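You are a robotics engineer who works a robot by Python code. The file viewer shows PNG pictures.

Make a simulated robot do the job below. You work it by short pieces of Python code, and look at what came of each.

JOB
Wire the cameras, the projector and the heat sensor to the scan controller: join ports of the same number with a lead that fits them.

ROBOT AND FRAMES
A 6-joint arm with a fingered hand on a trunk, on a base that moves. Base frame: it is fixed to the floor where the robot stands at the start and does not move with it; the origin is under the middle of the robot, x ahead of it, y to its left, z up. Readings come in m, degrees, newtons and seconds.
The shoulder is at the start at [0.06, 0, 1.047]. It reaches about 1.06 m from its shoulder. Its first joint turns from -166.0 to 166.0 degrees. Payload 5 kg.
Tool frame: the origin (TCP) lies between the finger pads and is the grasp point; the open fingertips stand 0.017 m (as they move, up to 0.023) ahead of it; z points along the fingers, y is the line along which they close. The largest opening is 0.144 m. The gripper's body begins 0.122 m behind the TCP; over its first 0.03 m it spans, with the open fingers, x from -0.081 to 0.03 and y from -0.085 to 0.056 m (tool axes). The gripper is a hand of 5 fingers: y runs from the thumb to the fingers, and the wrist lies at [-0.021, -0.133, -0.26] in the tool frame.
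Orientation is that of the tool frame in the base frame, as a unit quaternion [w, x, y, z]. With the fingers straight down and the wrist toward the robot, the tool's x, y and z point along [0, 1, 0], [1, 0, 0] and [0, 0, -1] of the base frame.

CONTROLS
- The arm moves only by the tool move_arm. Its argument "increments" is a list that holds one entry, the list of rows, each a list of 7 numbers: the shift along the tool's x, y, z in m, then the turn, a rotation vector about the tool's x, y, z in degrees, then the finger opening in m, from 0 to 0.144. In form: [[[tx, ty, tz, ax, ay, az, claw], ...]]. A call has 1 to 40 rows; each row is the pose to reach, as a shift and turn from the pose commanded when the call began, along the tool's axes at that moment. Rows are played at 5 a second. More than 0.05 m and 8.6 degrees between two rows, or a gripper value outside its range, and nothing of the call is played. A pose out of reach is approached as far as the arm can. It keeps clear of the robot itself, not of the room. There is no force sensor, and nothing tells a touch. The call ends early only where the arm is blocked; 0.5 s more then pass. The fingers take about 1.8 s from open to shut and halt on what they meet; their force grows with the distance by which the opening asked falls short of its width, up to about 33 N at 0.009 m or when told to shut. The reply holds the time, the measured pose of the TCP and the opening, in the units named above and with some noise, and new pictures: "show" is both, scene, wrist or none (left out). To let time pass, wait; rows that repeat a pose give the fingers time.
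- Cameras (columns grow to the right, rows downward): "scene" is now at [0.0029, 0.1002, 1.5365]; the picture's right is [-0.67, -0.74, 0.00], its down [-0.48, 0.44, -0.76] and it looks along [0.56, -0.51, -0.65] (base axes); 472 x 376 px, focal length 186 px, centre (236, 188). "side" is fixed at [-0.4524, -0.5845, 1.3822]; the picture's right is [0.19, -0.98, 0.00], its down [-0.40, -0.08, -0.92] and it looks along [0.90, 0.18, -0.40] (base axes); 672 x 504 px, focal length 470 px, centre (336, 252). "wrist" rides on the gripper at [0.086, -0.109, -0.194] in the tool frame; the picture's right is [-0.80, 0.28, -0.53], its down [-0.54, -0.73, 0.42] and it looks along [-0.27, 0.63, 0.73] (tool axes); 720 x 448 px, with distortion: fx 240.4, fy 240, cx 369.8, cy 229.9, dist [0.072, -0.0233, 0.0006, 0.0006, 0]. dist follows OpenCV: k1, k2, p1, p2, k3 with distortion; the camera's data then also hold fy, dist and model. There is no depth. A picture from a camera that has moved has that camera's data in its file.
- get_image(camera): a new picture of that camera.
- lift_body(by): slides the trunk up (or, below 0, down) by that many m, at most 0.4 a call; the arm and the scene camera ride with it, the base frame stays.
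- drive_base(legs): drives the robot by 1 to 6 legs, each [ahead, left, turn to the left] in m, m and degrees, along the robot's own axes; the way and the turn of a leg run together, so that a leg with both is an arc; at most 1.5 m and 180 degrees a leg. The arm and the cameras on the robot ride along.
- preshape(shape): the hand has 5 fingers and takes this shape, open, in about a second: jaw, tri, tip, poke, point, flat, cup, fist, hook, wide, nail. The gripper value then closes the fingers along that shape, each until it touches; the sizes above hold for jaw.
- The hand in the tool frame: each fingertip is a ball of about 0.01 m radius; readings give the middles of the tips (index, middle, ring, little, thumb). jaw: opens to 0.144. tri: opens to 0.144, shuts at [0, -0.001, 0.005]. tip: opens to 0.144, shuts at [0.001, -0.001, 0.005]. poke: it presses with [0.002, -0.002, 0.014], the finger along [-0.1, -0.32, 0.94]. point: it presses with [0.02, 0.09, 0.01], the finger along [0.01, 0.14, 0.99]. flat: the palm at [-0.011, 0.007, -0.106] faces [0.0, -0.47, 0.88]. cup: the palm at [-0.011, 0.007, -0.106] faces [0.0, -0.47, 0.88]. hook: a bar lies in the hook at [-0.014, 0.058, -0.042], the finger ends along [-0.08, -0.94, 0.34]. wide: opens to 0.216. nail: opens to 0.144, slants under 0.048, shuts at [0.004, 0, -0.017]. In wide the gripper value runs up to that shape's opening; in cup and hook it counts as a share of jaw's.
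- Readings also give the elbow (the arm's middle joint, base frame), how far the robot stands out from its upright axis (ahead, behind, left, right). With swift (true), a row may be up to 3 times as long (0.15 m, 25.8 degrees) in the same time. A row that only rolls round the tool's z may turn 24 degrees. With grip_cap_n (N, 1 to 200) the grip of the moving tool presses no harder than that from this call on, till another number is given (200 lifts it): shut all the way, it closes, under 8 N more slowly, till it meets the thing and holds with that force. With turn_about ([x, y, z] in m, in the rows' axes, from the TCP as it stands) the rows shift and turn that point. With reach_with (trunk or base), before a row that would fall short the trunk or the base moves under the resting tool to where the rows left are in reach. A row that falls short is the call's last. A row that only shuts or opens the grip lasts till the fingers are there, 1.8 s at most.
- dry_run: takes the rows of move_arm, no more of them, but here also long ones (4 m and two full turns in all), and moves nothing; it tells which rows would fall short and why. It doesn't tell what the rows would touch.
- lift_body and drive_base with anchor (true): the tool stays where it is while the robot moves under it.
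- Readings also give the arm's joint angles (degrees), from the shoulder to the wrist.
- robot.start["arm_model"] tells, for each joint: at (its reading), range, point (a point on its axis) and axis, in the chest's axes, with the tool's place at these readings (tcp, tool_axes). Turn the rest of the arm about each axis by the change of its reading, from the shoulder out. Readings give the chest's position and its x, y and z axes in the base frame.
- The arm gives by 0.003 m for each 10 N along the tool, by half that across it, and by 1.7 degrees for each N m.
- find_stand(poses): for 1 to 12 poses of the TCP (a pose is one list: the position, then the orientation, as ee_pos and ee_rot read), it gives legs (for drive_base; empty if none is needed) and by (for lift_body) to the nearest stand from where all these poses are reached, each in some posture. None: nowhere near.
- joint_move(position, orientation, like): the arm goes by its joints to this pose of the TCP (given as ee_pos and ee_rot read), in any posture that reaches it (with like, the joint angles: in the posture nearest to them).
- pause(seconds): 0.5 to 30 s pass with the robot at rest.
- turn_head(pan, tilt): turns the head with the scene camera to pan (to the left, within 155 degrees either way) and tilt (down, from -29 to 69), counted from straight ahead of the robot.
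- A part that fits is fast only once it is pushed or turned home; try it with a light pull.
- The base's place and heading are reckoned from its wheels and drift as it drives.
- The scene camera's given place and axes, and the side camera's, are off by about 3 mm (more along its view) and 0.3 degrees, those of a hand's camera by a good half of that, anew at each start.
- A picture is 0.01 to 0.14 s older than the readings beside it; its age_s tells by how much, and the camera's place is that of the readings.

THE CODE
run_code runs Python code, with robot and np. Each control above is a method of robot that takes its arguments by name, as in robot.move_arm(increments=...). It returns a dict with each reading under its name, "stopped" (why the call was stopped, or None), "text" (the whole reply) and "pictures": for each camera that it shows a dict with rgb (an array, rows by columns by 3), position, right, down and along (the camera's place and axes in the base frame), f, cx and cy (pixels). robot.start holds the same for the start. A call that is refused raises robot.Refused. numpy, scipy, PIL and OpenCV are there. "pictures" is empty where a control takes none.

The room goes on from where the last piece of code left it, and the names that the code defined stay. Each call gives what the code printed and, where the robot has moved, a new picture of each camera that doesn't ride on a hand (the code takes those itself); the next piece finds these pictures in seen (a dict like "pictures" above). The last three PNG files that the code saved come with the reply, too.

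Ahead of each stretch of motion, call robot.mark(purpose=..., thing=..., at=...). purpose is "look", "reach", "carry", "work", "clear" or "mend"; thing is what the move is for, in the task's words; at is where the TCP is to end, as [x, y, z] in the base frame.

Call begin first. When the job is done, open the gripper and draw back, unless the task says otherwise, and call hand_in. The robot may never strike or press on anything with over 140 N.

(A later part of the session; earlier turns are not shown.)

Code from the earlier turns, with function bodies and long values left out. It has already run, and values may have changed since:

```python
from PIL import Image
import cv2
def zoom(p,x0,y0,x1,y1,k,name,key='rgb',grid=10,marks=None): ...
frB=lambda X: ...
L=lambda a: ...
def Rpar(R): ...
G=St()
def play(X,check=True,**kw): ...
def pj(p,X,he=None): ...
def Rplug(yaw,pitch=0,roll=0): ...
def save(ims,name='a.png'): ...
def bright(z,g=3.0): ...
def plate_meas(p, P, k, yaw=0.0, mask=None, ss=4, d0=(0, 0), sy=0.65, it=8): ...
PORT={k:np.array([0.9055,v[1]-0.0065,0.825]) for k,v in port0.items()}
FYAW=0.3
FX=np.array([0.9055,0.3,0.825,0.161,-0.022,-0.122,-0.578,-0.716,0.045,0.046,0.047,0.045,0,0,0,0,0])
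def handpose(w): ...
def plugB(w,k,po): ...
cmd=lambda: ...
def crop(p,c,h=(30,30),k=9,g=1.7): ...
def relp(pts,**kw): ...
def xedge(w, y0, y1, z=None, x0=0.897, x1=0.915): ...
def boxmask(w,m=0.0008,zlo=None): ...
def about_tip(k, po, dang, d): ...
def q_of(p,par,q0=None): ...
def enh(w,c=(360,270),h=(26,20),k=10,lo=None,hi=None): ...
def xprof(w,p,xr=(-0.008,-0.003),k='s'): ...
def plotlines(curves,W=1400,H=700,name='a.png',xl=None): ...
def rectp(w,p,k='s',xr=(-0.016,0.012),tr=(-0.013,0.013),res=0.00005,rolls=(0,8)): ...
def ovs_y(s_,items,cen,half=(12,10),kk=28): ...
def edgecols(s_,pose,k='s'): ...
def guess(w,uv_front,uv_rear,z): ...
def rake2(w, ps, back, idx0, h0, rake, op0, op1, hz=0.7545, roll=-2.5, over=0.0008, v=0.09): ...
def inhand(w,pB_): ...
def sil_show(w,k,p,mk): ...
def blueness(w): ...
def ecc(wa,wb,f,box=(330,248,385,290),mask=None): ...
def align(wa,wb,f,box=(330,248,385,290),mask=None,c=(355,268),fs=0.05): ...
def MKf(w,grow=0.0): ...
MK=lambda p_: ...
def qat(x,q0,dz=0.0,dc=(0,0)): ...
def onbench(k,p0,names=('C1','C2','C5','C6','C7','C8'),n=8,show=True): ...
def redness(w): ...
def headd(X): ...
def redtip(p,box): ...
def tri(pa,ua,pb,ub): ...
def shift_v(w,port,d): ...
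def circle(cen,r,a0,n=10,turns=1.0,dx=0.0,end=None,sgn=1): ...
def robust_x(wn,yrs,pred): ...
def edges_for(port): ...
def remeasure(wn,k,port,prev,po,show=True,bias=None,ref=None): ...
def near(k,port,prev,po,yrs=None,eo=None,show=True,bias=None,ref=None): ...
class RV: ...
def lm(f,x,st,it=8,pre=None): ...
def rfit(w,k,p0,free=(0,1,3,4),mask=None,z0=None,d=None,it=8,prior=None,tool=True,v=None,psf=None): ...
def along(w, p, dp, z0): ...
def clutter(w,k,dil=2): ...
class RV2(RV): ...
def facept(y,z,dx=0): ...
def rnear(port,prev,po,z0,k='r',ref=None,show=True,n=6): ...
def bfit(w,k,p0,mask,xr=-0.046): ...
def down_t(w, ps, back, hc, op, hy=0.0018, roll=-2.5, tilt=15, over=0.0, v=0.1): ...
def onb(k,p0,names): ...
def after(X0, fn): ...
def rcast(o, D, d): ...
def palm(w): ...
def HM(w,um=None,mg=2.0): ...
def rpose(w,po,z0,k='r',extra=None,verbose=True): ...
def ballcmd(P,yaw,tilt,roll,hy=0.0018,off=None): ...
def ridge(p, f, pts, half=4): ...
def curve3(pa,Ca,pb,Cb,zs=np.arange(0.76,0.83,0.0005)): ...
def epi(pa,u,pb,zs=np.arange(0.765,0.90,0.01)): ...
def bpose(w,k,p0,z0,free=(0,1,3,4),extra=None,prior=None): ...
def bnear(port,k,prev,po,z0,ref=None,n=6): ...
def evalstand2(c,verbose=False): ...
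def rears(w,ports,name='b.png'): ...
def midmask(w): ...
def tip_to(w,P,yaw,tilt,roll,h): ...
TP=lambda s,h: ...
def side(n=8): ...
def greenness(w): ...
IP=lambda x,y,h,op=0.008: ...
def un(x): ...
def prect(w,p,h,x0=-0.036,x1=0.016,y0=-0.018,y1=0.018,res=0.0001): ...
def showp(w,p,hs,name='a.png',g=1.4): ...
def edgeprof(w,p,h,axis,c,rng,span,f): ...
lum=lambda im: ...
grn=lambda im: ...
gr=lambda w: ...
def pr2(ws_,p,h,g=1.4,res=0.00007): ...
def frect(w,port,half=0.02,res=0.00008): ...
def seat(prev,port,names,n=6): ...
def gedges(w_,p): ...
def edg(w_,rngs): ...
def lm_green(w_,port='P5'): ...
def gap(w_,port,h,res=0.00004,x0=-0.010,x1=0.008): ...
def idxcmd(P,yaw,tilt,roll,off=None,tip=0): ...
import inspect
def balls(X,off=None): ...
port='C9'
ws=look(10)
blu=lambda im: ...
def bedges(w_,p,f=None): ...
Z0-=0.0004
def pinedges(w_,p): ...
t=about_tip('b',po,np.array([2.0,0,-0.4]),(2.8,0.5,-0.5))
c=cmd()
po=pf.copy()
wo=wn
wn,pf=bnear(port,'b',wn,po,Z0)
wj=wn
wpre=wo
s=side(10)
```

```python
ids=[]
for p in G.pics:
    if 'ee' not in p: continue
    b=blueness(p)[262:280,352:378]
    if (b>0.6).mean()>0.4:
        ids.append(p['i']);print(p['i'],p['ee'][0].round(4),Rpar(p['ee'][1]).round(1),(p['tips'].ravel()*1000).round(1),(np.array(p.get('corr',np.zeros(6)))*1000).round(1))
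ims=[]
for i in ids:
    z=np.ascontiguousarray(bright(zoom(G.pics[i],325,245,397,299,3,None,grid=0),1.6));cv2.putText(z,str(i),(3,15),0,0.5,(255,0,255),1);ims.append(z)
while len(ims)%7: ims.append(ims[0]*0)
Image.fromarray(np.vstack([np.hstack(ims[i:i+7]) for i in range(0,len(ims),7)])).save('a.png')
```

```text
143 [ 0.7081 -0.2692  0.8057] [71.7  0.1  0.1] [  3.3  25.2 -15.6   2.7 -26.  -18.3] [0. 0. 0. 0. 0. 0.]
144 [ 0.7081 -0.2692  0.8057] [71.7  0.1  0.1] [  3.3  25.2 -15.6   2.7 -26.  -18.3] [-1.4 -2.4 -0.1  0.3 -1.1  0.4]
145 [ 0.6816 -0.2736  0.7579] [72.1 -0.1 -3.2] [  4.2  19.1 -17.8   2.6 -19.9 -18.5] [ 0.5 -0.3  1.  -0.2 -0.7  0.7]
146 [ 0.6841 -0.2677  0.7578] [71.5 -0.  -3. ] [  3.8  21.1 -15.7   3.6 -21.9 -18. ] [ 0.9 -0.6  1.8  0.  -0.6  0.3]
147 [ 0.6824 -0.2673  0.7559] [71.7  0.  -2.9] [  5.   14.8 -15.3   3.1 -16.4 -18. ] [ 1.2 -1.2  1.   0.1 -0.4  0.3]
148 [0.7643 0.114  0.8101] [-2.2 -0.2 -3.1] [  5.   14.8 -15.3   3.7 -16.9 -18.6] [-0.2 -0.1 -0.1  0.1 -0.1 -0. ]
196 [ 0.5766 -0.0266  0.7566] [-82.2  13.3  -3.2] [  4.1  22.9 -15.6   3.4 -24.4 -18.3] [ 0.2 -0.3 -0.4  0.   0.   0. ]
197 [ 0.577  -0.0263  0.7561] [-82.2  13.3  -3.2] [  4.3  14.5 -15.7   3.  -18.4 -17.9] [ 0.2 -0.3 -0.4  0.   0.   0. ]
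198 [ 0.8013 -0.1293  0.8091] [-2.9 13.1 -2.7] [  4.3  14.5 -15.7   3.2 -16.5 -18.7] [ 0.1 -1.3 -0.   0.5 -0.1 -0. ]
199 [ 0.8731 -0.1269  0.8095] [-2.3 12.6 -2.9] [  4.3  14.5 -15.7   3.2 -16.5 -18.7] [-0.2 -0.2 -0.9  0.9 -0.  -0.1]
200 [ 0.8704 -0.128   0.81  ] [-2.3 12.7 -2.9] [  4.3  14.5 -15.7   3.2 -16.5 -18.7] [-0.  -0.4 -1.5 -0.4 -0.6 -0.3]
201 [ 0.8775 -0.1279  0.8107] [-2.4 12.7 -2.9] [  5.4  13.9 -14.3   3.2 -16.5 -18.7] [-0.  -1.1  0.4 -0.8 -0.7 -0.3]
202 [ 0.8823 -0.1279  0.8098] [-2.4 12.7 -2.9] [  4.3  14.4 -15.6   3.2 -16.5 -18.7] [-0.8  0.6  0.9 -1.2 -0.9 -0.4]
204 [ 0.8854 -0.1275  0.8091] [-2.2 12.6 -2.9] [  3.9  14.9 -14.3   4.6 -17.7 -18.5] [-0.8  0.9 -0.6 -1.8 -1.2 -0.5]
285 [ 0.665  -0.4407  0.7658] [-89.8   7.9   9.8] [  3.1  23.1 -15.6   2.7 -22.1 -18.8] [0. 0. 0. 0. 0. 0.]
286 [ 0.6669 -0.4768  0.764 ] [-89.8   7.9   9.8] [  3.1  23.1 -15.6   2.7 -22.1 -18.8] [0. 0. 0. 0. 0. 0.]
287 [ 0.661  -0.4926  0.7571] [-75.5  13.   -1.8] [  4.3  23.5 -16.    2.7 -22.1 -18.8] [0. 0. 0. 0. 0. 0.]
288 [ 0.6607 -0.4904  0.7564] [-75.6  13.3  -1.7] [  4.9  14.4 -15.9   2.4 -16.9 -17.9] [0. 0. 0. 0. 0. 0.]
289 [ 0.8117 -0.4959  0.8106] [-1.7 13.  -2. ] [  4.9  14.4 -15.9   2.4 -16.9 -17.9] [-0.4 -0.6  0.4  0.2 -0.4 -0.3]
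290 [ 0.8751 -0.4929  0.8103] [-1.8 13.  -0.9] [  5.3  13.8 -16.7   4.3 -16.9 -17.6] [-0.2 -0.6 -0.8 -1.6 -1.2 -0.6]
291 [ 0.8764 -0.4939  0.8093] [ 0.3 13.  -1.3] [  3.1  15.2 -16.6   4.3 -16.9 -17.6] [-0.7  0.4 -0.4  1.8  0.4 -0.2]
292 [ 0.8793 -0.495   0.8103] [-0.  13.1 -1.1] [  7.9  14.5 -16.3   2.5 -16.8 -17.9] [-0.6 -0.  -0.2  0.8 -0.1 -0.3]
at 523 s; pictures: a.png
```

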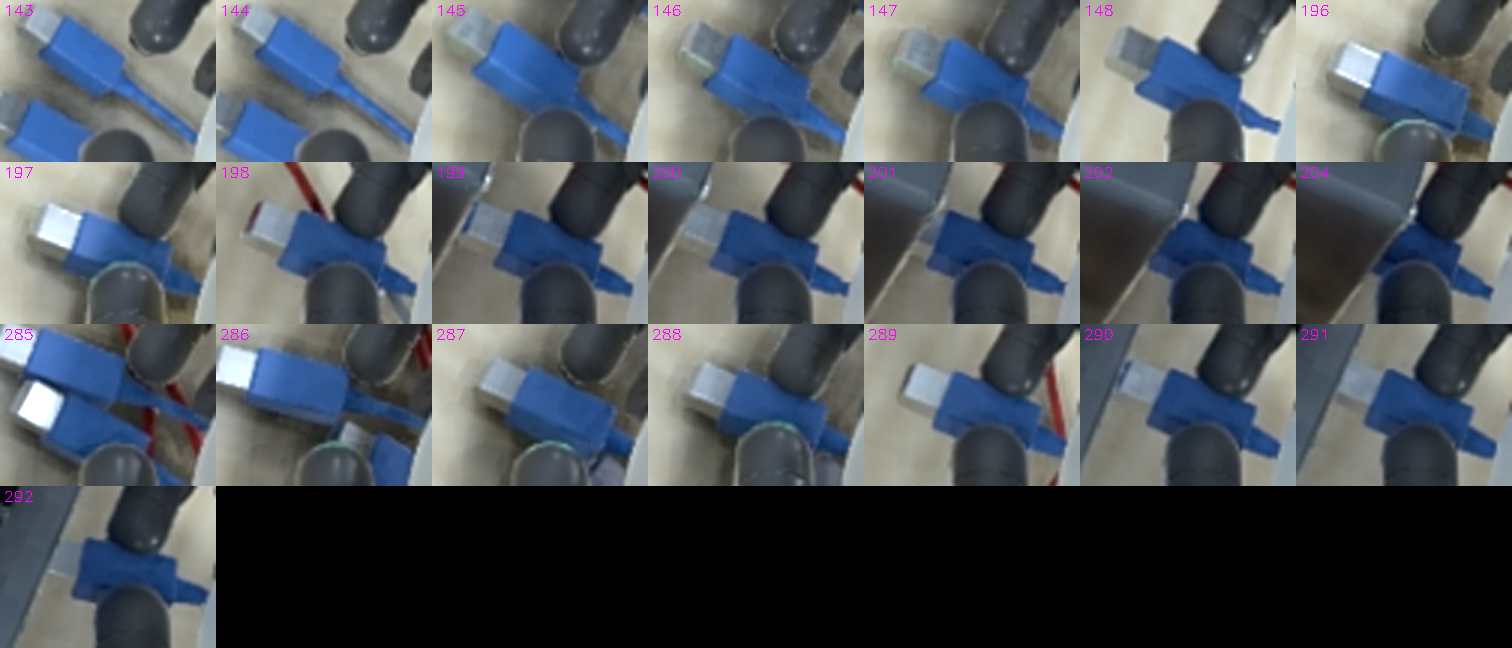

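```python
ims=[];FT={}
for i,prt in ((197,None),(198,'C1'),(200,'C1'),(288,None),(289,'C9'),(291,'C9')):
    w_=G.pics[i];p0=np.array([0.019,0.0015,0.008,0,-13.1,2.5]);print(i)
    ex=boxmask(w_,0.001) if i in (200,291) else None
    p_=bpose(w_,'b',p0,0.0116,(0,1,3),extra=ex);p_=bpose(w_,'b',p_,0.0116,(0,1,3),extra=ex);pq=bpose(w_,'b',p_,0.0116,(0,1,3,4,5),extra=ex);FT[i]=p_
    bedges(w_,p_,lum);bedges(w_,p_);pinedges(w_,p_)
    if prt: t_,a_=plugB(w_,'b',p_);print('tip',((t_-PORT[prt])*1000).round(2),a_.round(1),'hand',((handpose(w_)[0]-PORT[prt])*1000).round(1))
    ims+=pr2([w_],p_,0.0058,res=0.0001)
Image.fromarray(np.vstack([np.hstack(ims[:3]),np.hstack(ims[3:])])).save('a.png')
for i in (201,202,204): print(i,((handpose(G.pics[i])[0]-PORT['C1'])*1000).round(1))
```

```text
197
[20.72  3.53  7.7 ] [  3.1 -13.1   2.5] tip [32.39  4.15  4.98] sg [0.2] (4.25, 5.7)
[20.76  3.63  7.69] [  3.3 -13.1   2.5] tip [32.42  4.3   4.97] sg [0.2] (3.99, 5.82)
[20.86  3.68  7.84] [  3.7 -12.5  -0.8] tip [32.55  4.43  5.24] sg [0.2 0.4 0.6] (3.96, 5.55)
{'Rf': -7.1, 'Rr': -8.33, 'Lb': 7.88, 'FR': 0.74, 'FM': 0.82, 'FLb': -0.03, 'Re': -28.23}
{'Rf': -7.19, 'Rr': -7.62, 'Lb': 7.6, 'FR': 0.47, 'FM': 0.42, 'FLb': 0.05, 'Re': -28.82}
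pin 5.94 -6.01 11.13 0.53 col 7.07 -6.71
198
[20.99  2.83  7.65] [  1.4 -13.1   2.5] tip [32.67  3.11  4.93] sg [0.1] (5.05, 7.28)
[21.07  3.02  7.62] [  2.  -13.1   2.5] tip [32.76  3.44  4.9 ] sg [0.1] (3.8, 6.86)
[21.01  2.94  7.38] [  1.5 -13.9  -2. ] tip [32.65  3.24  4.49] sg [0.2 0.3 0.5] (3.72, 6.61)
{'Rf': -8.54, 'Rr': -7.77, 'Lb': 7.82, 'FR': 0.54, 'FM': 0.77, 'FLb': 0.28, 'Re': -29.14}
{'Rf': -8.9, 'Rr': -7.03, 'Lb': 7.42, 'FR': 0.11, 'FM': 0.38, 'FLb': -0.17, 'Re': -28.52}
pin 6.34 -5.86 11.71 0.5 col 6.87 -5.68
tip [-73.38  -1.28   1.13] [-1.  -0.  -0.9] hand [-104.3   -3.7  -10.9]
200
[21.19  3.05  7.6 ] [  1.7 -13.1   2.5] tip [32.87  3.38  4.88] sg [0.1] (6.89, 4.8)
[21.18  3.02  7.6 ] [  1.4 -13.1   2.5] tip [32.87  3.3   4.88] sg [0.2] (6.88, 4.39)
[21.19  2.79  7.19] [  0.6 -14.4  -6.1] tip [32.81  2.9   4.21] sg [0.2 0.4 0.6] (6.55, 4.46)
{'Rf': -7.37, 'Rr': -7.71, 'Lb': 7.74, 'FR': 0.51, 'FM': 0.66, 'FLb': -0.14, 'Re': -29.11}
{'Rf': -6.93, 'Rr': -7.08, 'Lb': 7.37, 'FR': 0.14, 'FM': 0.29, 'FLb': -0.28, 'Re': -28.52}
pin 6.62 -5.54 12.7 0.39 col 6.73 -5.85
tip [-3.57  0.32  0.69] [-0.8 -0.4 -0.7] hand [-34.7  -2.4 -11.2]
288
[19.07  1.56  8.09] [  2.2 -13.1   2.5] tip [30.75  2.01  5.37] sg [0.2] (5.41, 6.45)
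[19.12  1.61  8.08] [  2.4 -13.1   2.5] tip [30.8   2.1   5.36] sg [0.2] (5.42, 6.39)
[18.35  0.33  6.12] [ -2.2 -20.9  -3.7] tip [29.56 -0.11  1.85] sg [0.4 0.5 1.1] (4.55, 6.21)
{'Rf': -8.52, 'Rr': -10.0, 'Lb': 8.04, 'FR': 0.14, 'FM': 1.13, 'FLb': -0.77, 'Re': -30.44}
{'Rf': -7.29, 'Rr': -7.48, 'Lb': 8.18, 'FR': 0.59, 'FM': 0.89, 'FLb': -0.17, 'Re': -29.09}
pin 6.18 -5.98 11.65 0.97 col 6.99 -6.39
289
[19.37  1.88  8.02] [  2.3 -13.1   2.5] tip [31.04  2.35  5.3 ] sg [0.1] (5.01, 7.52)
[19.5   1.92  7.99] [  2.4 -13.1   2.5] tip [31.17  2.4   5.27] sg [0.1] (4.69, 7.3)
[19.08  1.28  6.8 ] [ -0.  -17.7  -4. ] tip [30.51  1.27  3.15] sg [0.2 0.2 0.4] (4.13, 6.52)
{'Rf': -7.26, 'Rr': -7.4, 'Lb': 7.81, 'FR': 0.6, 'FM': 1.04, 'FLb': -0.01, 'Re': -28.97}
{'Rf': -6.87, 'Rr': -6.98, 'Lb': 7.35, 'FR': 0.24, 'FM': 0.62, 'FLb': -0.4, 'Re': -29.18}
pin 6.25 -5.72 11.99 0.85 col 6.91 -6.16
tip [-68.57  -1.15   1.94] [ 0.6 -0.2 -0. ] hand [-97.8  -3.1 -10.1]
291
[19.44  1.05  8.01] [ -0.9 -13.1   2.5] tip [31.13  0.87  5.29] sg [0.1] (6.68, 5.94)
[19.44  1.03  8.01] [ -1.  -13.1   2.5] tip [31.13  0.83  5.29] sg [0.1] (6.74, 5.86)
[19.18  0.39  6.82] [ -3.3 -17.5  -6.2] tip [30.61 -0.26  3.22] sg [0.2 0.2 0.5] (5.67, 5.16)
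{'Rf': -7.39, 'Rr': -7.79, 'Lb': 7.81, 'FR': 0.9, 'FM': 1.19, 'FLb': 0.16, 'Re': -29.09}
{'Rf': -6.86, 'Rr': -7.2, 'Lb': 7.28, 'FR': 0.5, 'FM': 0.77, 'FLb': -0.21, 'Re': -28.59}
pin 6.57 -5.47 12.27 0.99 col 6.84 -5.76
tip [-1.8   0.02  1.08] [-0.6  0.   1.4] hand [-30.9  -1.3 -11.1]
201 [-30.2  -2.5 -10.4]
202 [-23.7  -2.5 -11.3]
204 [-21.2  -2.4 -11.2]
at 523 s; pictures: a.png
```

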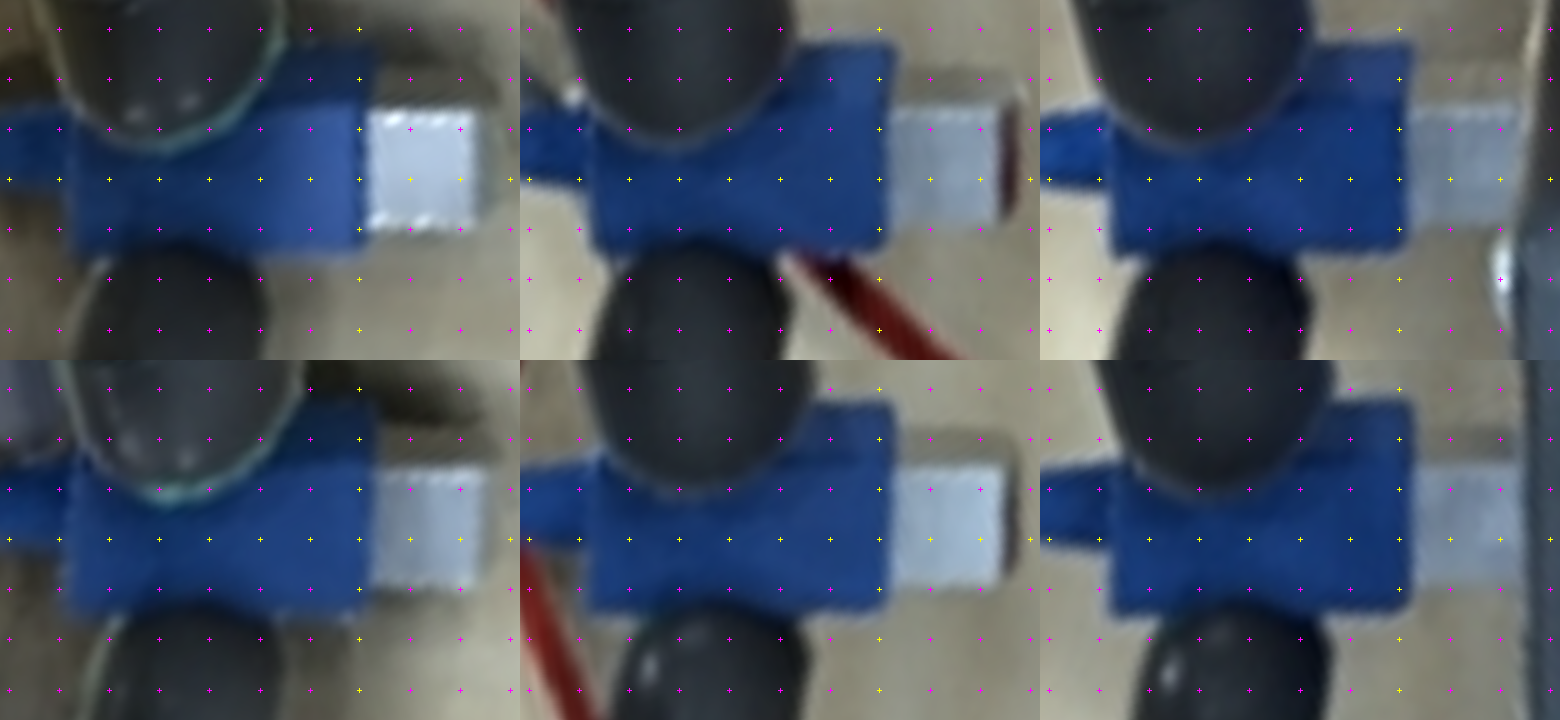

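```python
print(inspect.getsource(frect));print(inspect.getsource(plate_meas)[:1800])
def facerect(w_,port,res=0.00008,h=0.022,dx=0):
    a=np.arange(h,-h,-res);YY,ZZ=np.meshgrid(a,a);P=PORT[port]+np.stack([0*YY+dx,YY,ZZ],-1)@Rplug(FYAW).T
    uv=pj(w_,P).astype(np.float32);im=cv2.remap(w_['rgb'],uv[...,0],uv[...,1],cv2.INTER_CUBIC);im=np.ascontiguousarray(bright(im,1.5))
    for y in np.arange(-0.02,0.021,0.005):
        for z in np.arange(-0.02,0.021,0.005): cv2.drawMarker(im,(int((h-y)/res),int((h-z)/res)),(255,0,255) if abs(y*z)>1e-9 else (255,255,0),cv2.MARKER_CROSS,5,1)
    return im
save([facerect(ws,'C9'),facerect(ws,'C8'),facerect(G.pics[198],'C1')],'a.png')
```

```text
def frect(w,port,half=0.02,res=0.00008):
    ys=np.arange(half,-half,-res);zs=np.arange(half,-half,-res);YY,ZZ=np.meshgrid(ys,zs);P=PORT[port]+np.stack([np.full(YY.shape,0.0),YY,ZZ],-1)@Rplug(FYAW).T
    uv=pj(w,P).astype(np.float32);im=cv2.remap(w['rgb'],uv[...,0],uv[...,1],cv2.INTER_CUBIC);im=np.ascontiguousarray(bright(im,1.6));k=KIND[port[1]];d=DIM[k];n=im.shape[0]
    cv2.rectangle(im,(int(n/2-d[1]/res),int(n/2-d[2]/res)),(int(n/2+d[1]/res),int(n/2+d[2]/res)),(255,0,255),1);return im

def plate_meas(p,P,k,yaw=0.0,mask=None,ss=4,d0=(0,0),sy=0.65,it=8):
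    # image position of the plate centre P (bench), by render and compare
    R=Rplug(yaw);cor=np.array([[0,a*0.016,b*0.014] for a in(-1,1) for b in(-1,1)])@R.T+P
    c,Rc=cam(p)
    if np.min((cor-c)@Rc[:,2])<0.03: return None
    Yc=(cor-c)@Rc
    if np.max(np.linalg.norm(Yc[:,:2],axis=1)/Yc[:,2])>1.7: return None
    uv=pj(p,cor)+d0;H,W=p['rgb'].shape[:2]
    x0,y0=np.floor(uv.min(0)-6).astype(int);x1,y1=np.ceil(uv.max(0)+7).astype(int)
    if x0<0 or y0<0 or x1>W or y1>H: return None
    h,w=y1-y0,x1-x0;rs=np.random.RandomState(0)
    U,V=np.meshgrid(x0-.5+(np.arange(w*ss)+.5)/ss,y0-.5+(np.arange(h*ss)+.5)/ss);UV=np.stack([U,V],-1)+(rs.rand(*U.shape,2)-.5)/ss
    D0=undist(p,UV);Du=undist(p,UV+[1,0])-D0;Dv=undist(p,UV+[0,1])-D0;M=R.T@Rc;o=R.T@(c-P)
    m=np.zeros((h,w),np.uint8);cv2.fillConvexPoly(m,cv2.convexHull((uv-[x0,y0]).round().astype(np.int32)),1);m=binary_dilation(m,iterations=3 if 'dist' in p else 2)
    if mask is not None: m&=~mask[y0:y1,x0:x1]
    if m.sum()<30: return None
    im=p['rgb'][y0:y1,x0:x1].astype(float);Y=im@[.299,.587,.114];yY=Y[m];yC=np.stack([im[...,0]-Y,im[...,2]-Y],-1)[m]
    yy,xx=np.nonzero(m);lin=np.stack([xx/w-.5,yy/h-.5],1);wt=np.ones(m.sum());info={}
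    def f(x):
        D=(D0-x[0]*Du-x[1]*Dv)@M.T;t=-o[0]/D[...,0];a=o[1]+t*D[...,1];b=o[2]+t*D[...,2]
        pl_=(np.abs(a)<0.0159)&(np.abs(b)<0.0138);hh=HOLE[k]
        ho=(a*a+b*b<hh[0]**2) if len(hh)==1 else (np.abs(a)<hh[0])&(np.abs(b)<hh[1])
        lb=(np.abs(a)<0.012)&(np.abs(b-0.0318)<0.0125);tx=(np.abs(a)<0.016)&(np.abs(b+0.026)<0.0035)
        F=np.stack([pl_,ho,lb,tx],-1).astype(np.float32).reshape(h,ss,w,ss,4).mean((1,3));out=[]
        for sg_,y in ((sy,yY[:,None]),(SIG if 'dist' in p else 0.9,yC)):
at 523 s; pictures: a.png
```

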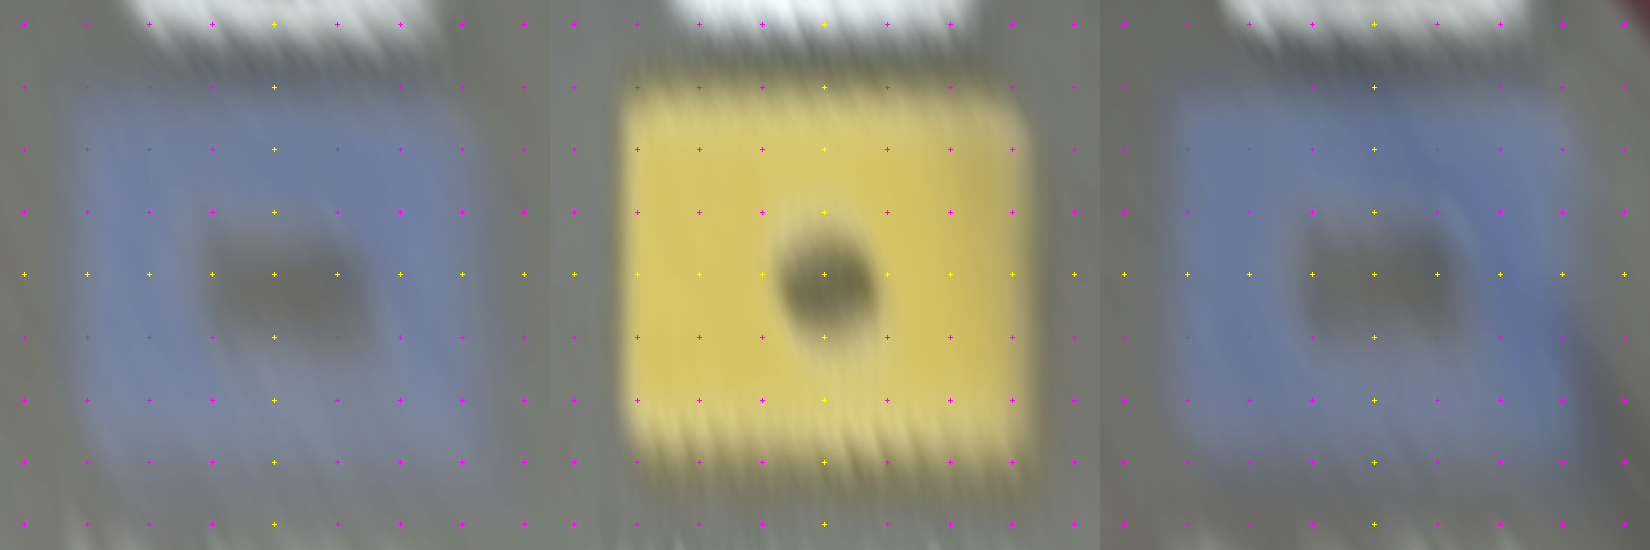

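```python
Z0=0.0130;po=np.array([0.0194,0.001,0.0085,-2.5,-16.5,1.5]);po=bpose(wpre,'b',po,Z0,(0,1,3),extra=boxmask(wpre,0.001))
print((plugB(wpre,'b',po)[0]-PORT[port])*1000,plugB(wpre,'b',po)[1])
c=cmd();t1=c.copy();t1[:3]+=Rplug(FYAW)@[-0.005,0,0];t=about_tip('b',po,np.array([0,3.3,0]),(-9.5,-0.5,0))
robot.mark(purpose='mend',thing='blue lead (9): plug into controller port 9',at=L(frB(t[:3])))
play([np.r_[(c+t1)/2,0],np.r_[t1,0],np.r_[(t1+t)/2,0],np.r_[t,0]])
pg=po.copy();pg[3]+=6;pg[1]+=0.001
wn,pf=bnear(port,'b',wj,pg,Z0);pf=bpose(wn,'b',pf,Z0,(0,1,3),extra=boxmask(wn,0.001));pq=bpose(wn,'b',pf,Z0,(0,1,3,4,5),extra=boxmask(wn,0.001))
bedges(wn,pf,lum);bedges(wn,pf);pinedges(wn,pf);print(lm_green(wn),(plugB(wn,'b',pf)[0]-PORT[port])*1000,plugB(wn,'b',pf)[1])
```

```text
[19.64  1.22  8.36] [ -3.3 -16.5   1.5] tip [31.13  0.57  4.95] sg [0.1] (6.43, 5.85)
[-1.7177 -0.2528  0.7568] [-2.8693 -3.3421  0.9327]
[21.56  2.59  7.78] [  4.5 -16.5   1.5] tip [33.03  3.48  4.37] sg [0.1] (5.77, 6.31)
dev [ 3.7  0.4 -0.7] tips [  8.9  14.5 -16.3   5.1 -16.6 -18. ] hand-cmd [ 4.87 -0.51 -0.77] edge [0.03 1.27 1.42] cam x -6.0 track [ 0.  -0.3  0.6]
plug change [1.92 0.36 1.76] >> tip [-2.62  1.9  -1.21] [ 4.5 -0.4 -1.3] if unmoved [-4.6   1.18 -1.17]
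[21.6   2.61  7.77] [  4.5 -16.5   1.5] tip [33.07  3.52  4.36] sg [0.1] (5.48, 5.84)
[21.74  2.65  7.9 ] [  4.9 -16.   -4.3] tip [33.23  3.64  4.6 ] sg [0.2 0.3 0.5] (5.3, 5.76)
{'Rf': -7.5, 'Rr': -7.57, 'Lb': 7.84, 'FR': 0.62, 'FM': 0.64, 'FLb': 0.22, 'Re': -29.05}
{'Rf': -7.1, 'Rr': -6.92, 'Lb': 7.32, 'FR': 0.26, 'FM': 0.25, 'FLb': -0.21, 'Re': -28.59}
pin 6.25 -5.47 13.73 0.46 col 6.76 -5.98
(10.68, -8.69, 1.0, -28.9, array([ -6.6, 246.9, 193.7])) [-2.5841  1.9372 -1.2151] [ 4.6059 -0.3946 -1.271 ]
at 525 s; pictures: scene, side, a.png
```

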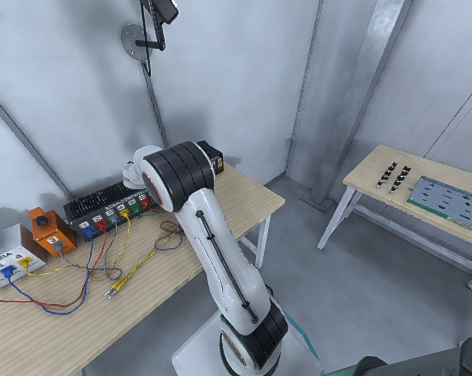

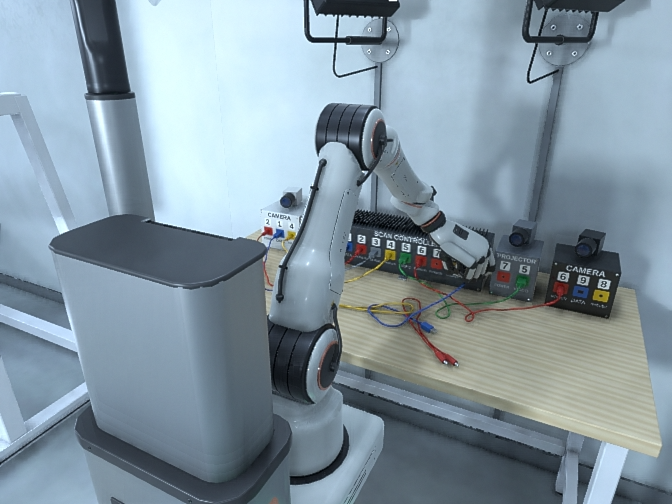

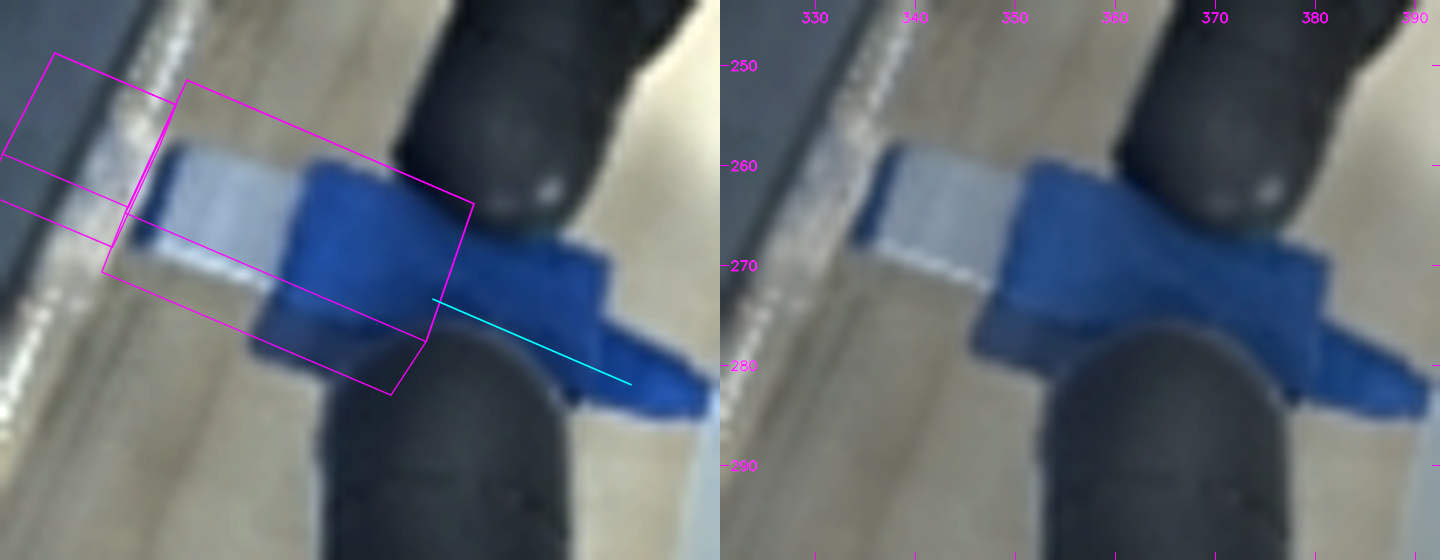

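```python
Z0=0.0139;po=pf.copy();po[4]=-16.0;po[5]=0.5;po=bpose(wn,'b',po,Z0,(0,1,3),extra=boxmask(wn,0.001));print((plugB(wn,'b',po)[0]-PORT[port])*1000,plugB(wn,'b',po)[1])
t=about_tip('b',po,np.array([-4.5,0,0.8]),(0,-2.9,0.2));c=cmd()
robot.mark(purpose='mend',thing='blue lead (9): plug into controller port 9',at=L(frB(t[:3]+[0.015,0,0])))
play([np.r_[c+(t-c)*a,0.0] for a in (0.4,0.85,1.0)])
wo=wn;wn,pf=bnear(port,'b',wn,po,Z0,n=8);bedges(wo,po,lum);bedges(wn,po,lum);pinedges(wo,po);pinedges(wn,po);print(lm_green(wn))
```

```text
[21.98  3.16  8.73] [  4.7 -16.    0.5] tip [33.47  4.12  5.42] sg [0.1] (5.48, 5.32)
[-2.4938  2.5653 -0.1028] [ 4.8192  0.0956 -2.3256]
[22.14  3.15  8.68] [  4.7 -16.    0.5] tip [33.63  4.1   5.37] sg [0.1] (5.31, 6.29)
dev [ 2.3 -0.7  0.6] tips [  8.9  14.5 -16.3   5.1 -16.6 -18. ] hand-cmd [ 3.41 -0.92 -0.23] edge [1.17 1.29 1.38] cam x 0.9 track [-0.   1.  -0.9]
plug change [ 0.16 -0.01 -0.04] >> tip [-3.77 -0.76  0.65] [ 0.3  0.2 -1.6] if unmoved [-3.93 -0.72  0.64]
{'Rf': -7.48, 'Rr': -7.59, 'Lb': 7.82, 'FR': 0.61, 'FM': 0.64, 'FLb': 0.13, 'Re': -28.95}
{'Rf': -7.59, 'Rr': -7.5, 'Lb': 7.75, 'FR': 0.68, 'FM': 0.67, 'FLb': 0.18, 'Re': -28.95}
pin 6.1 -5.43 13.65 0.44 col 6.59 -5.92
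pin 5.9 -5.85 11.67 0.48 col 6.78 -6.38
(10.7, -8.89, 0.9, -29.6, array([  0.3, 241.2, 195.8]))
at 526 s; pictures: scene, side, a.png
```

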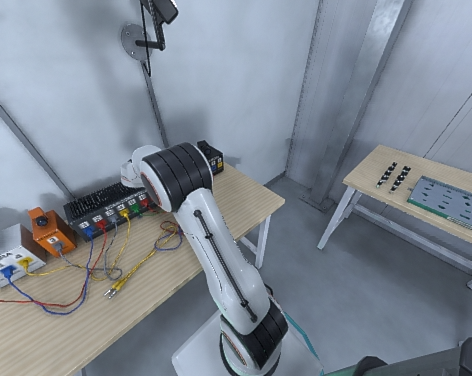

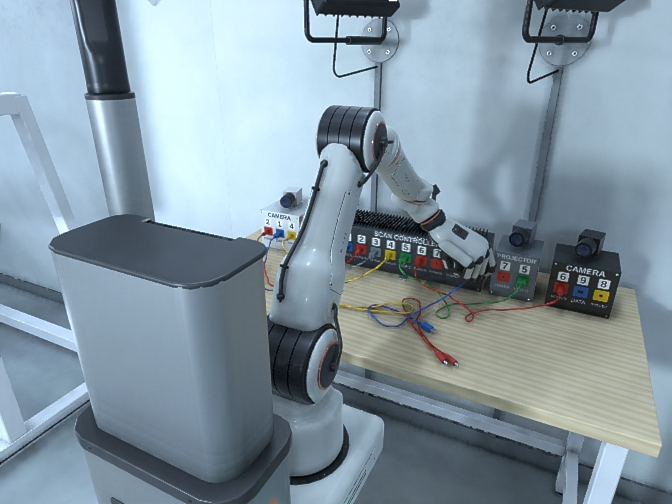

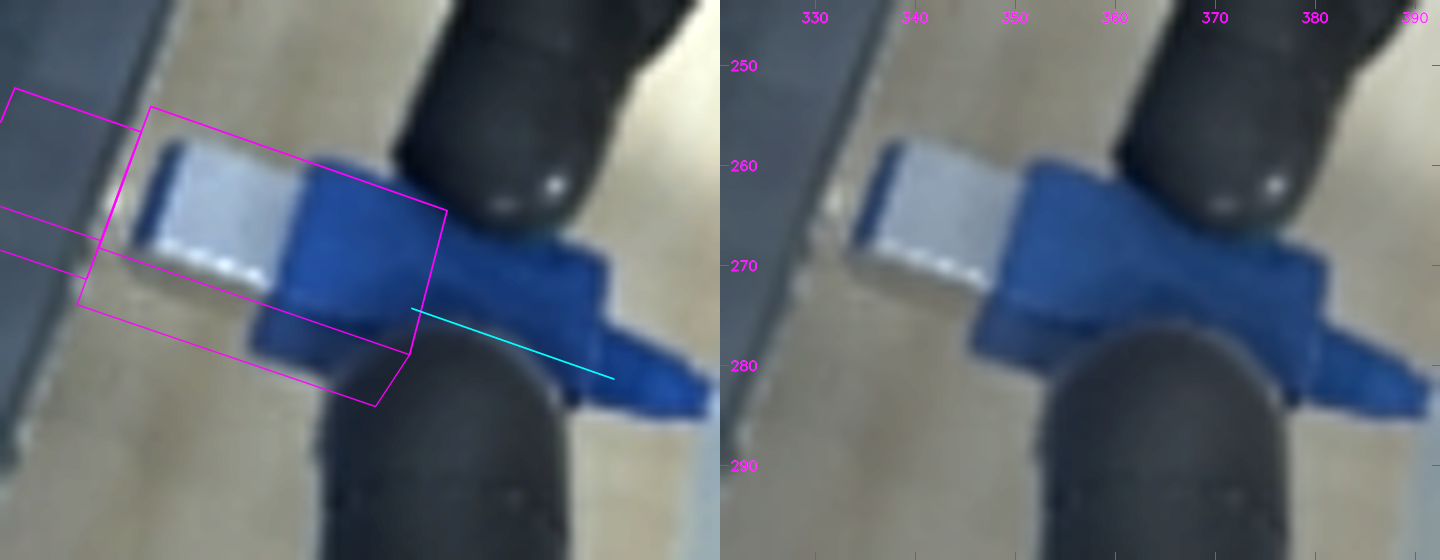

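```python
po=pf.copy()
robot.mark(purpose='work',thing='blue lead (9): plug into controller port 9',at=L(frB(G.cp+[0.017,0,0])))
relp([(1.5,0,-0.4),(3.2,0,-0.5),(4.8,0,-0.5),(6,0,-0.5)])
wo=wn;wn,pf=bnear(port,'b',wn,po,Z0);bedges(wo,po,lum);bedges(wn,po,lum);pinedges(wo,po);pinedges(wn,po);print(lm_green(wn))
```

```text
[22.48  2.69  8.6 ] [  2.1 -16.    0.5] tip [34.01  3.12  5.29] sg [0.1] (5.46, 5.35)
dev [ 1.3  1.7 -0.5] tips [  8.9  14.5 -16.3   6.3 -16.1 -18. ] hand-cmd [ 2.38  0.19 -0.61] edge [-5.25  0.27  0.45] cam x 5.6 track [ 0.  -1.   0.6]
plug change [ 0.34 -0.46 -2.57] >> tip [ 1.5  -0.6  -0.16] [-2.2  0.3 -0.9] if unmoved [ 1.19  0.41 -0.19]
{'Rf': -7.57, 'Rr': -7.51, 'Lb': 7.77, 'FR': 0.51, 'FM': 0.51, 'FLb': 0.01, 'Re': -29.11}
{'Rf': -7.8, 'Rr': -7.1, 'Lb': 7.47, 'FR': 0.59, 'FM': 0.83, 'FLb': 0.58, 'Re': -28.97}
pin 5.94 -5.82 11.51 0.31 col 6.82 -6.33
pin 5.4 -6.43 9.64 0.63 col 6.4 -6.63
(10.4, -9.11, 0.65, -31.08, array([  5. , 242.5, 194.9]))
at 527 s; pictures: scene, side, a.png
```

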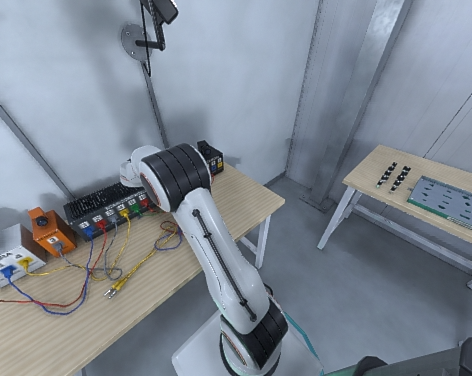

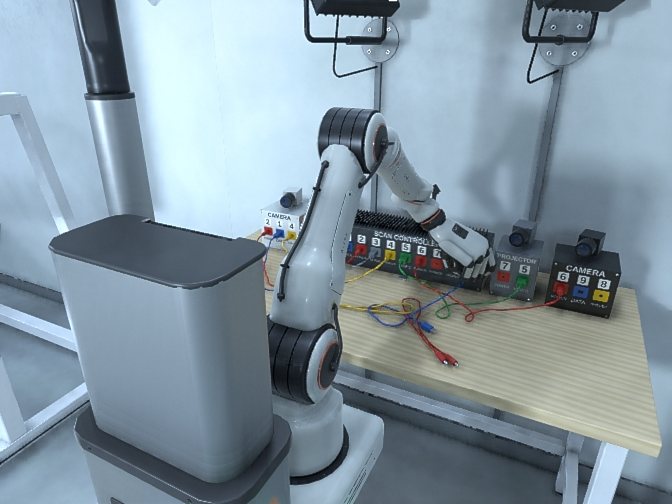

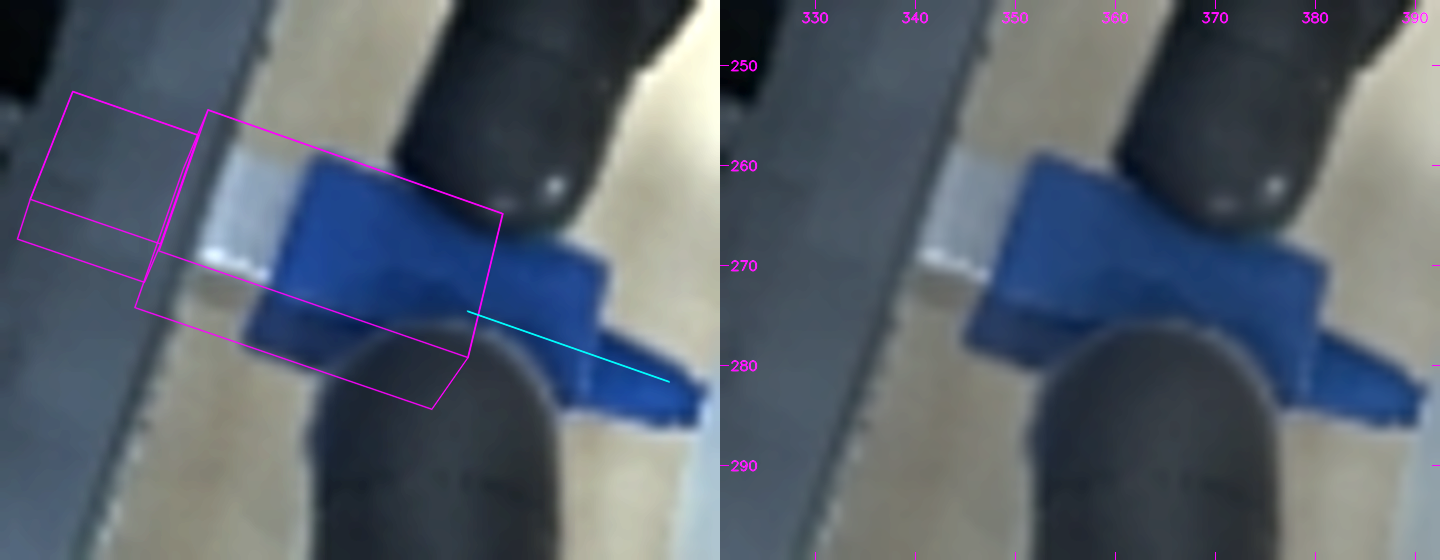

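```python
relp([(1.5,-0.5,0),(3.5,-0.9,0),(6,-1.0,0),(8.5,-1.0,0),(10,-1.0,0)])
wo=wn;wn,pf=bnear(port,'b',wn,po,Z0);bedges(wn,po,lum);print(lm_green(wn))
```

```text
[21.77  3.31  8.79] [  3.9 -16.    0.5] tip [33.28  4.1   5.48] sg [0.3] (8.17, 6.72)
dev [-1.5  1.9  0.3] tips [  8.9  14.5 -16.3   4.9 -15.8 -18.1] hand-cmd [-0.41  0.08 -0.29] edge [-2.3   1.69  1.91] cam x 12.9 track [ 0.  -0.5 -0.4]
plug change [-0.36  0.16 -0.8 ] >> tip [ 8.04 -0.6   0.11] [-0.5  0.2 -1.5] if unmoved [ 8.4  -0.63  0.11]
{'Rf': -7.16, 'Rr': -7.48, 'Lb': 8.07, 'FR': -1.89, 'FM': -1.81, 'FLb': -3.17, 'Re': -29.39}
(10.63, -8.93, 0.85, -29.23, array([ 12.3, 241.5, 195.1]))
at 528 s; pictures: scene, side, a.png
```

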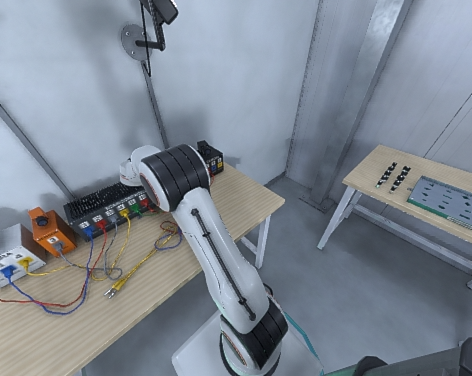

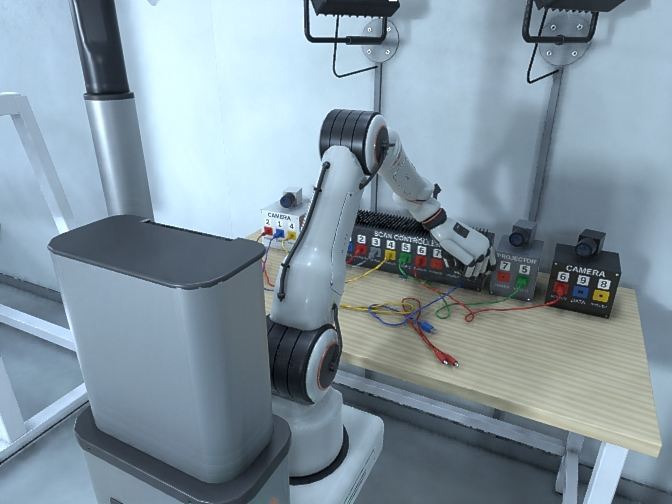

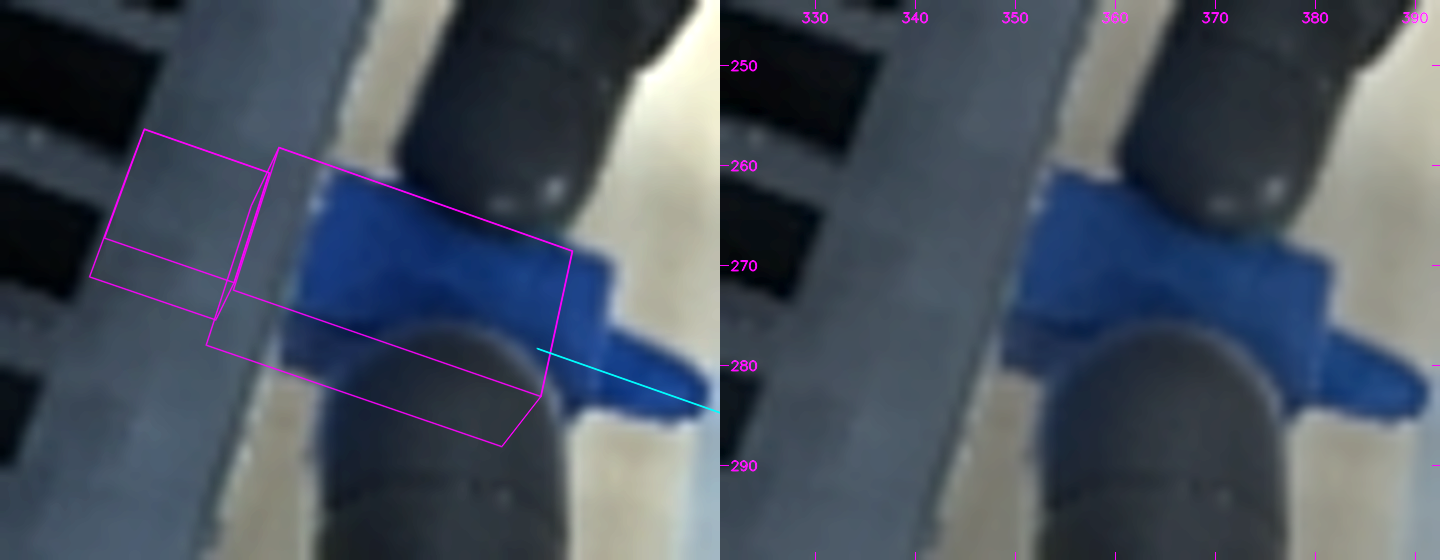

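```python
relp([(2,0.2,0),(4,0.4,0),(6,0.5,0),(7,0.5,0)])
wo=wn;wn=seat(wo,port,['C9','P5']);bedges(wn,po,lum);print(lm_green(wn))
import warnings
warnings.simplefilter('ignore')
print(np.nanpercentile(np.array([xedge(wn,*yr)[0]-FX[0] for yr in edges_for(port)]),[25,50,75])*1000)
pg=np.r_[PORT[port],FYAW,0,0];print('rear',edgeprof(wn,pg,.0058,'x',-.030,.004,(-.007,-.004),lum),'right',edgeprof(wn,pg,.0058,'y',-.0075,.003,(-.028,-.025),lum))
```

```text
dev [-0.3 -0.1  2.8] tips [  3.3  15.4 -16.1   2.  -17.2 -18.1] hand-cmd [ 0.85 -0.75  0.87]
{'Rf': -8.2, 'Rr': -6.42, 'Lb': 5.27, 'FR': 2.93, 'FM': -0.24, 'FLb': 2.51, 'Re': -27.26}
(11.31, -8.5, 1.41, -29.85, array([ 19.7, 241.1, 196.5]))
[1.1222 1.6762 1.9637]
rear (-28.83, 3.35) right (-8.09, 3.2)
at 529 s; pictures: scene, side, b.png, a.png
```

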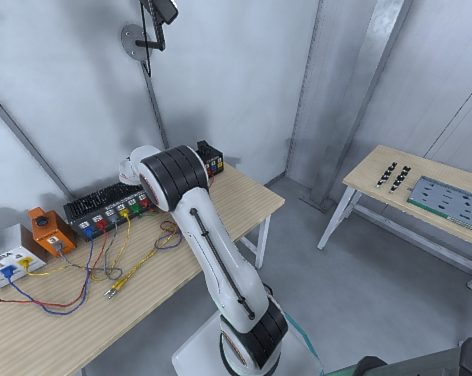

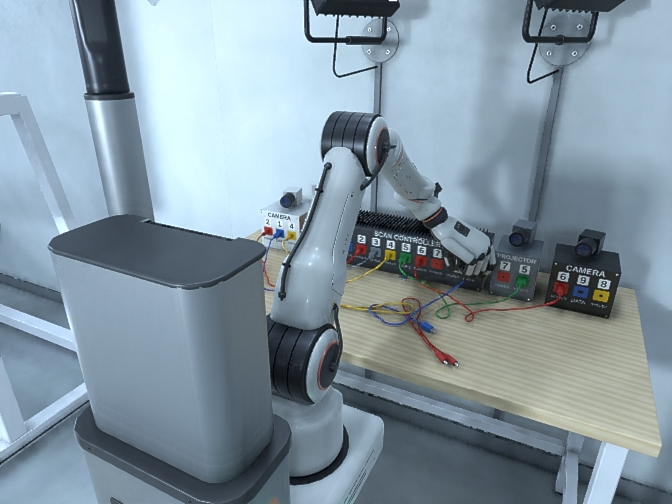

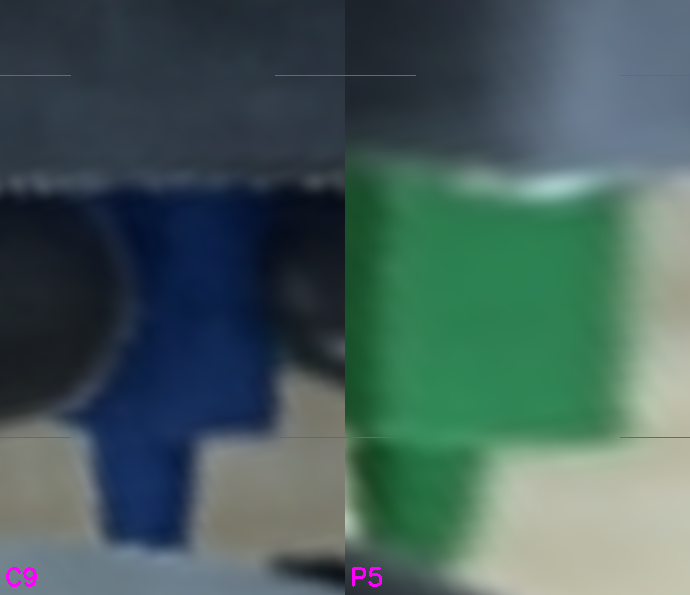

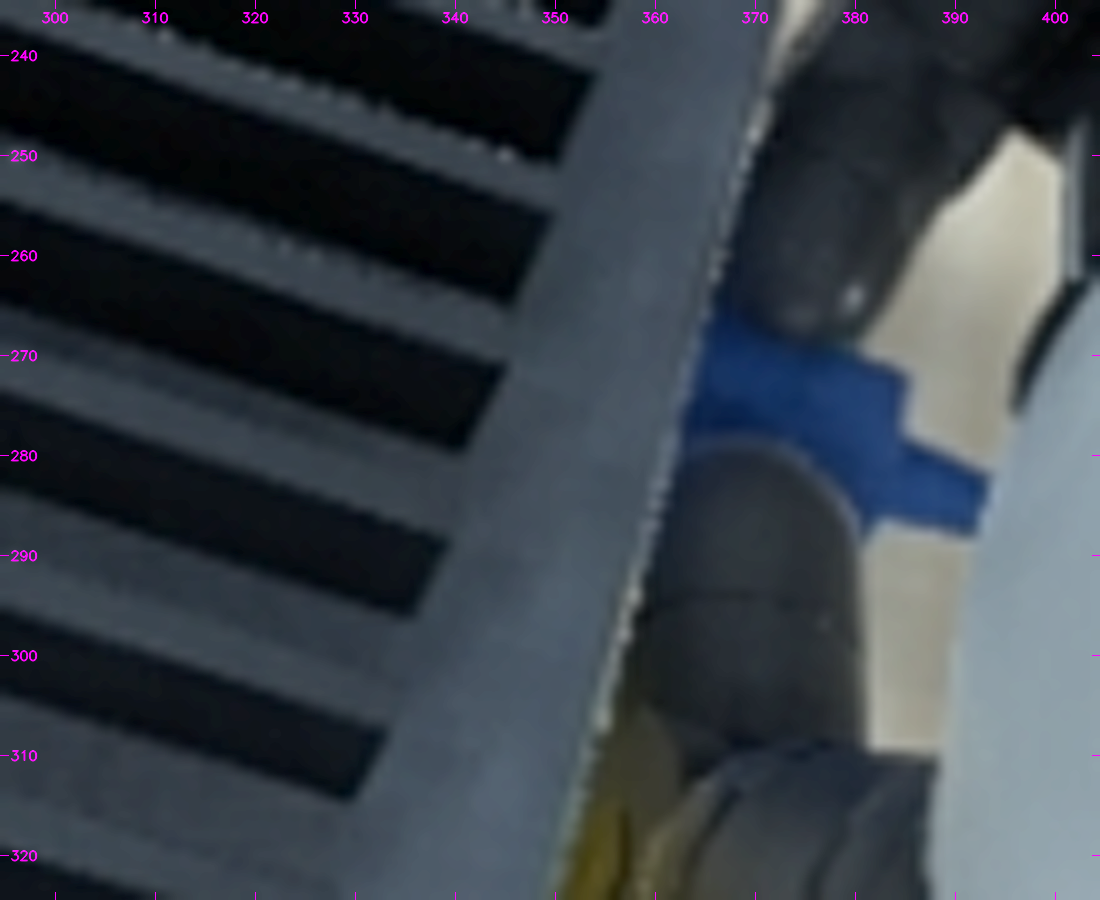

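```python
robot.mark(purpose='work',thing='blue lead (9): press home and light pull at controller port 9',at=L(frB(G.cp+[-0.006,0,0])))
relp([(1.5,0,0),(3,0,0)]);w3=seat(wn,port,['C9','P5'],n=4);print('rear',edgeprof(w3,pg,.0058,'x',-.030,.004,(-.007,-.004),lum),lm_green(w3))
relp([(-3,0,0),(-5.5,0,0)]);relp([(-1,0,0),(-2.6,0,0),(-4.2,0,0)],grip_cap_n=4)
w4=seat(w3,port,['C9','P5']);print('rear',edgeprof(w4,pg,.0058,'x',-.030,.004,(-.007,-.004),lum),lm_green(w4))
```

```text
dev [-3.1  0.   2.1] tips [  3.3  15.4 -16.1   1.3 -16.7 -17.6] hand-cmd [-2.   -0.83  0.83]
rear (-29.17, 3.35) (10.99, -8.72, 1.13, -30.19, array([ 20.1, 241. , 196.4]))
dev [4.3 0.1 0.9] tips [  4.2  14.  -16.1   2.9 -18.8 -18. ] hand-cmd [ 5.4  -0.88 -0.19]
rear (-28.65, 3.19) (10.48, -9.1, 0.69, -29.03, array([ 18.2, 241.2, 195.2]))
at 532 s; pictures: scene, side, b.png, a.png
```

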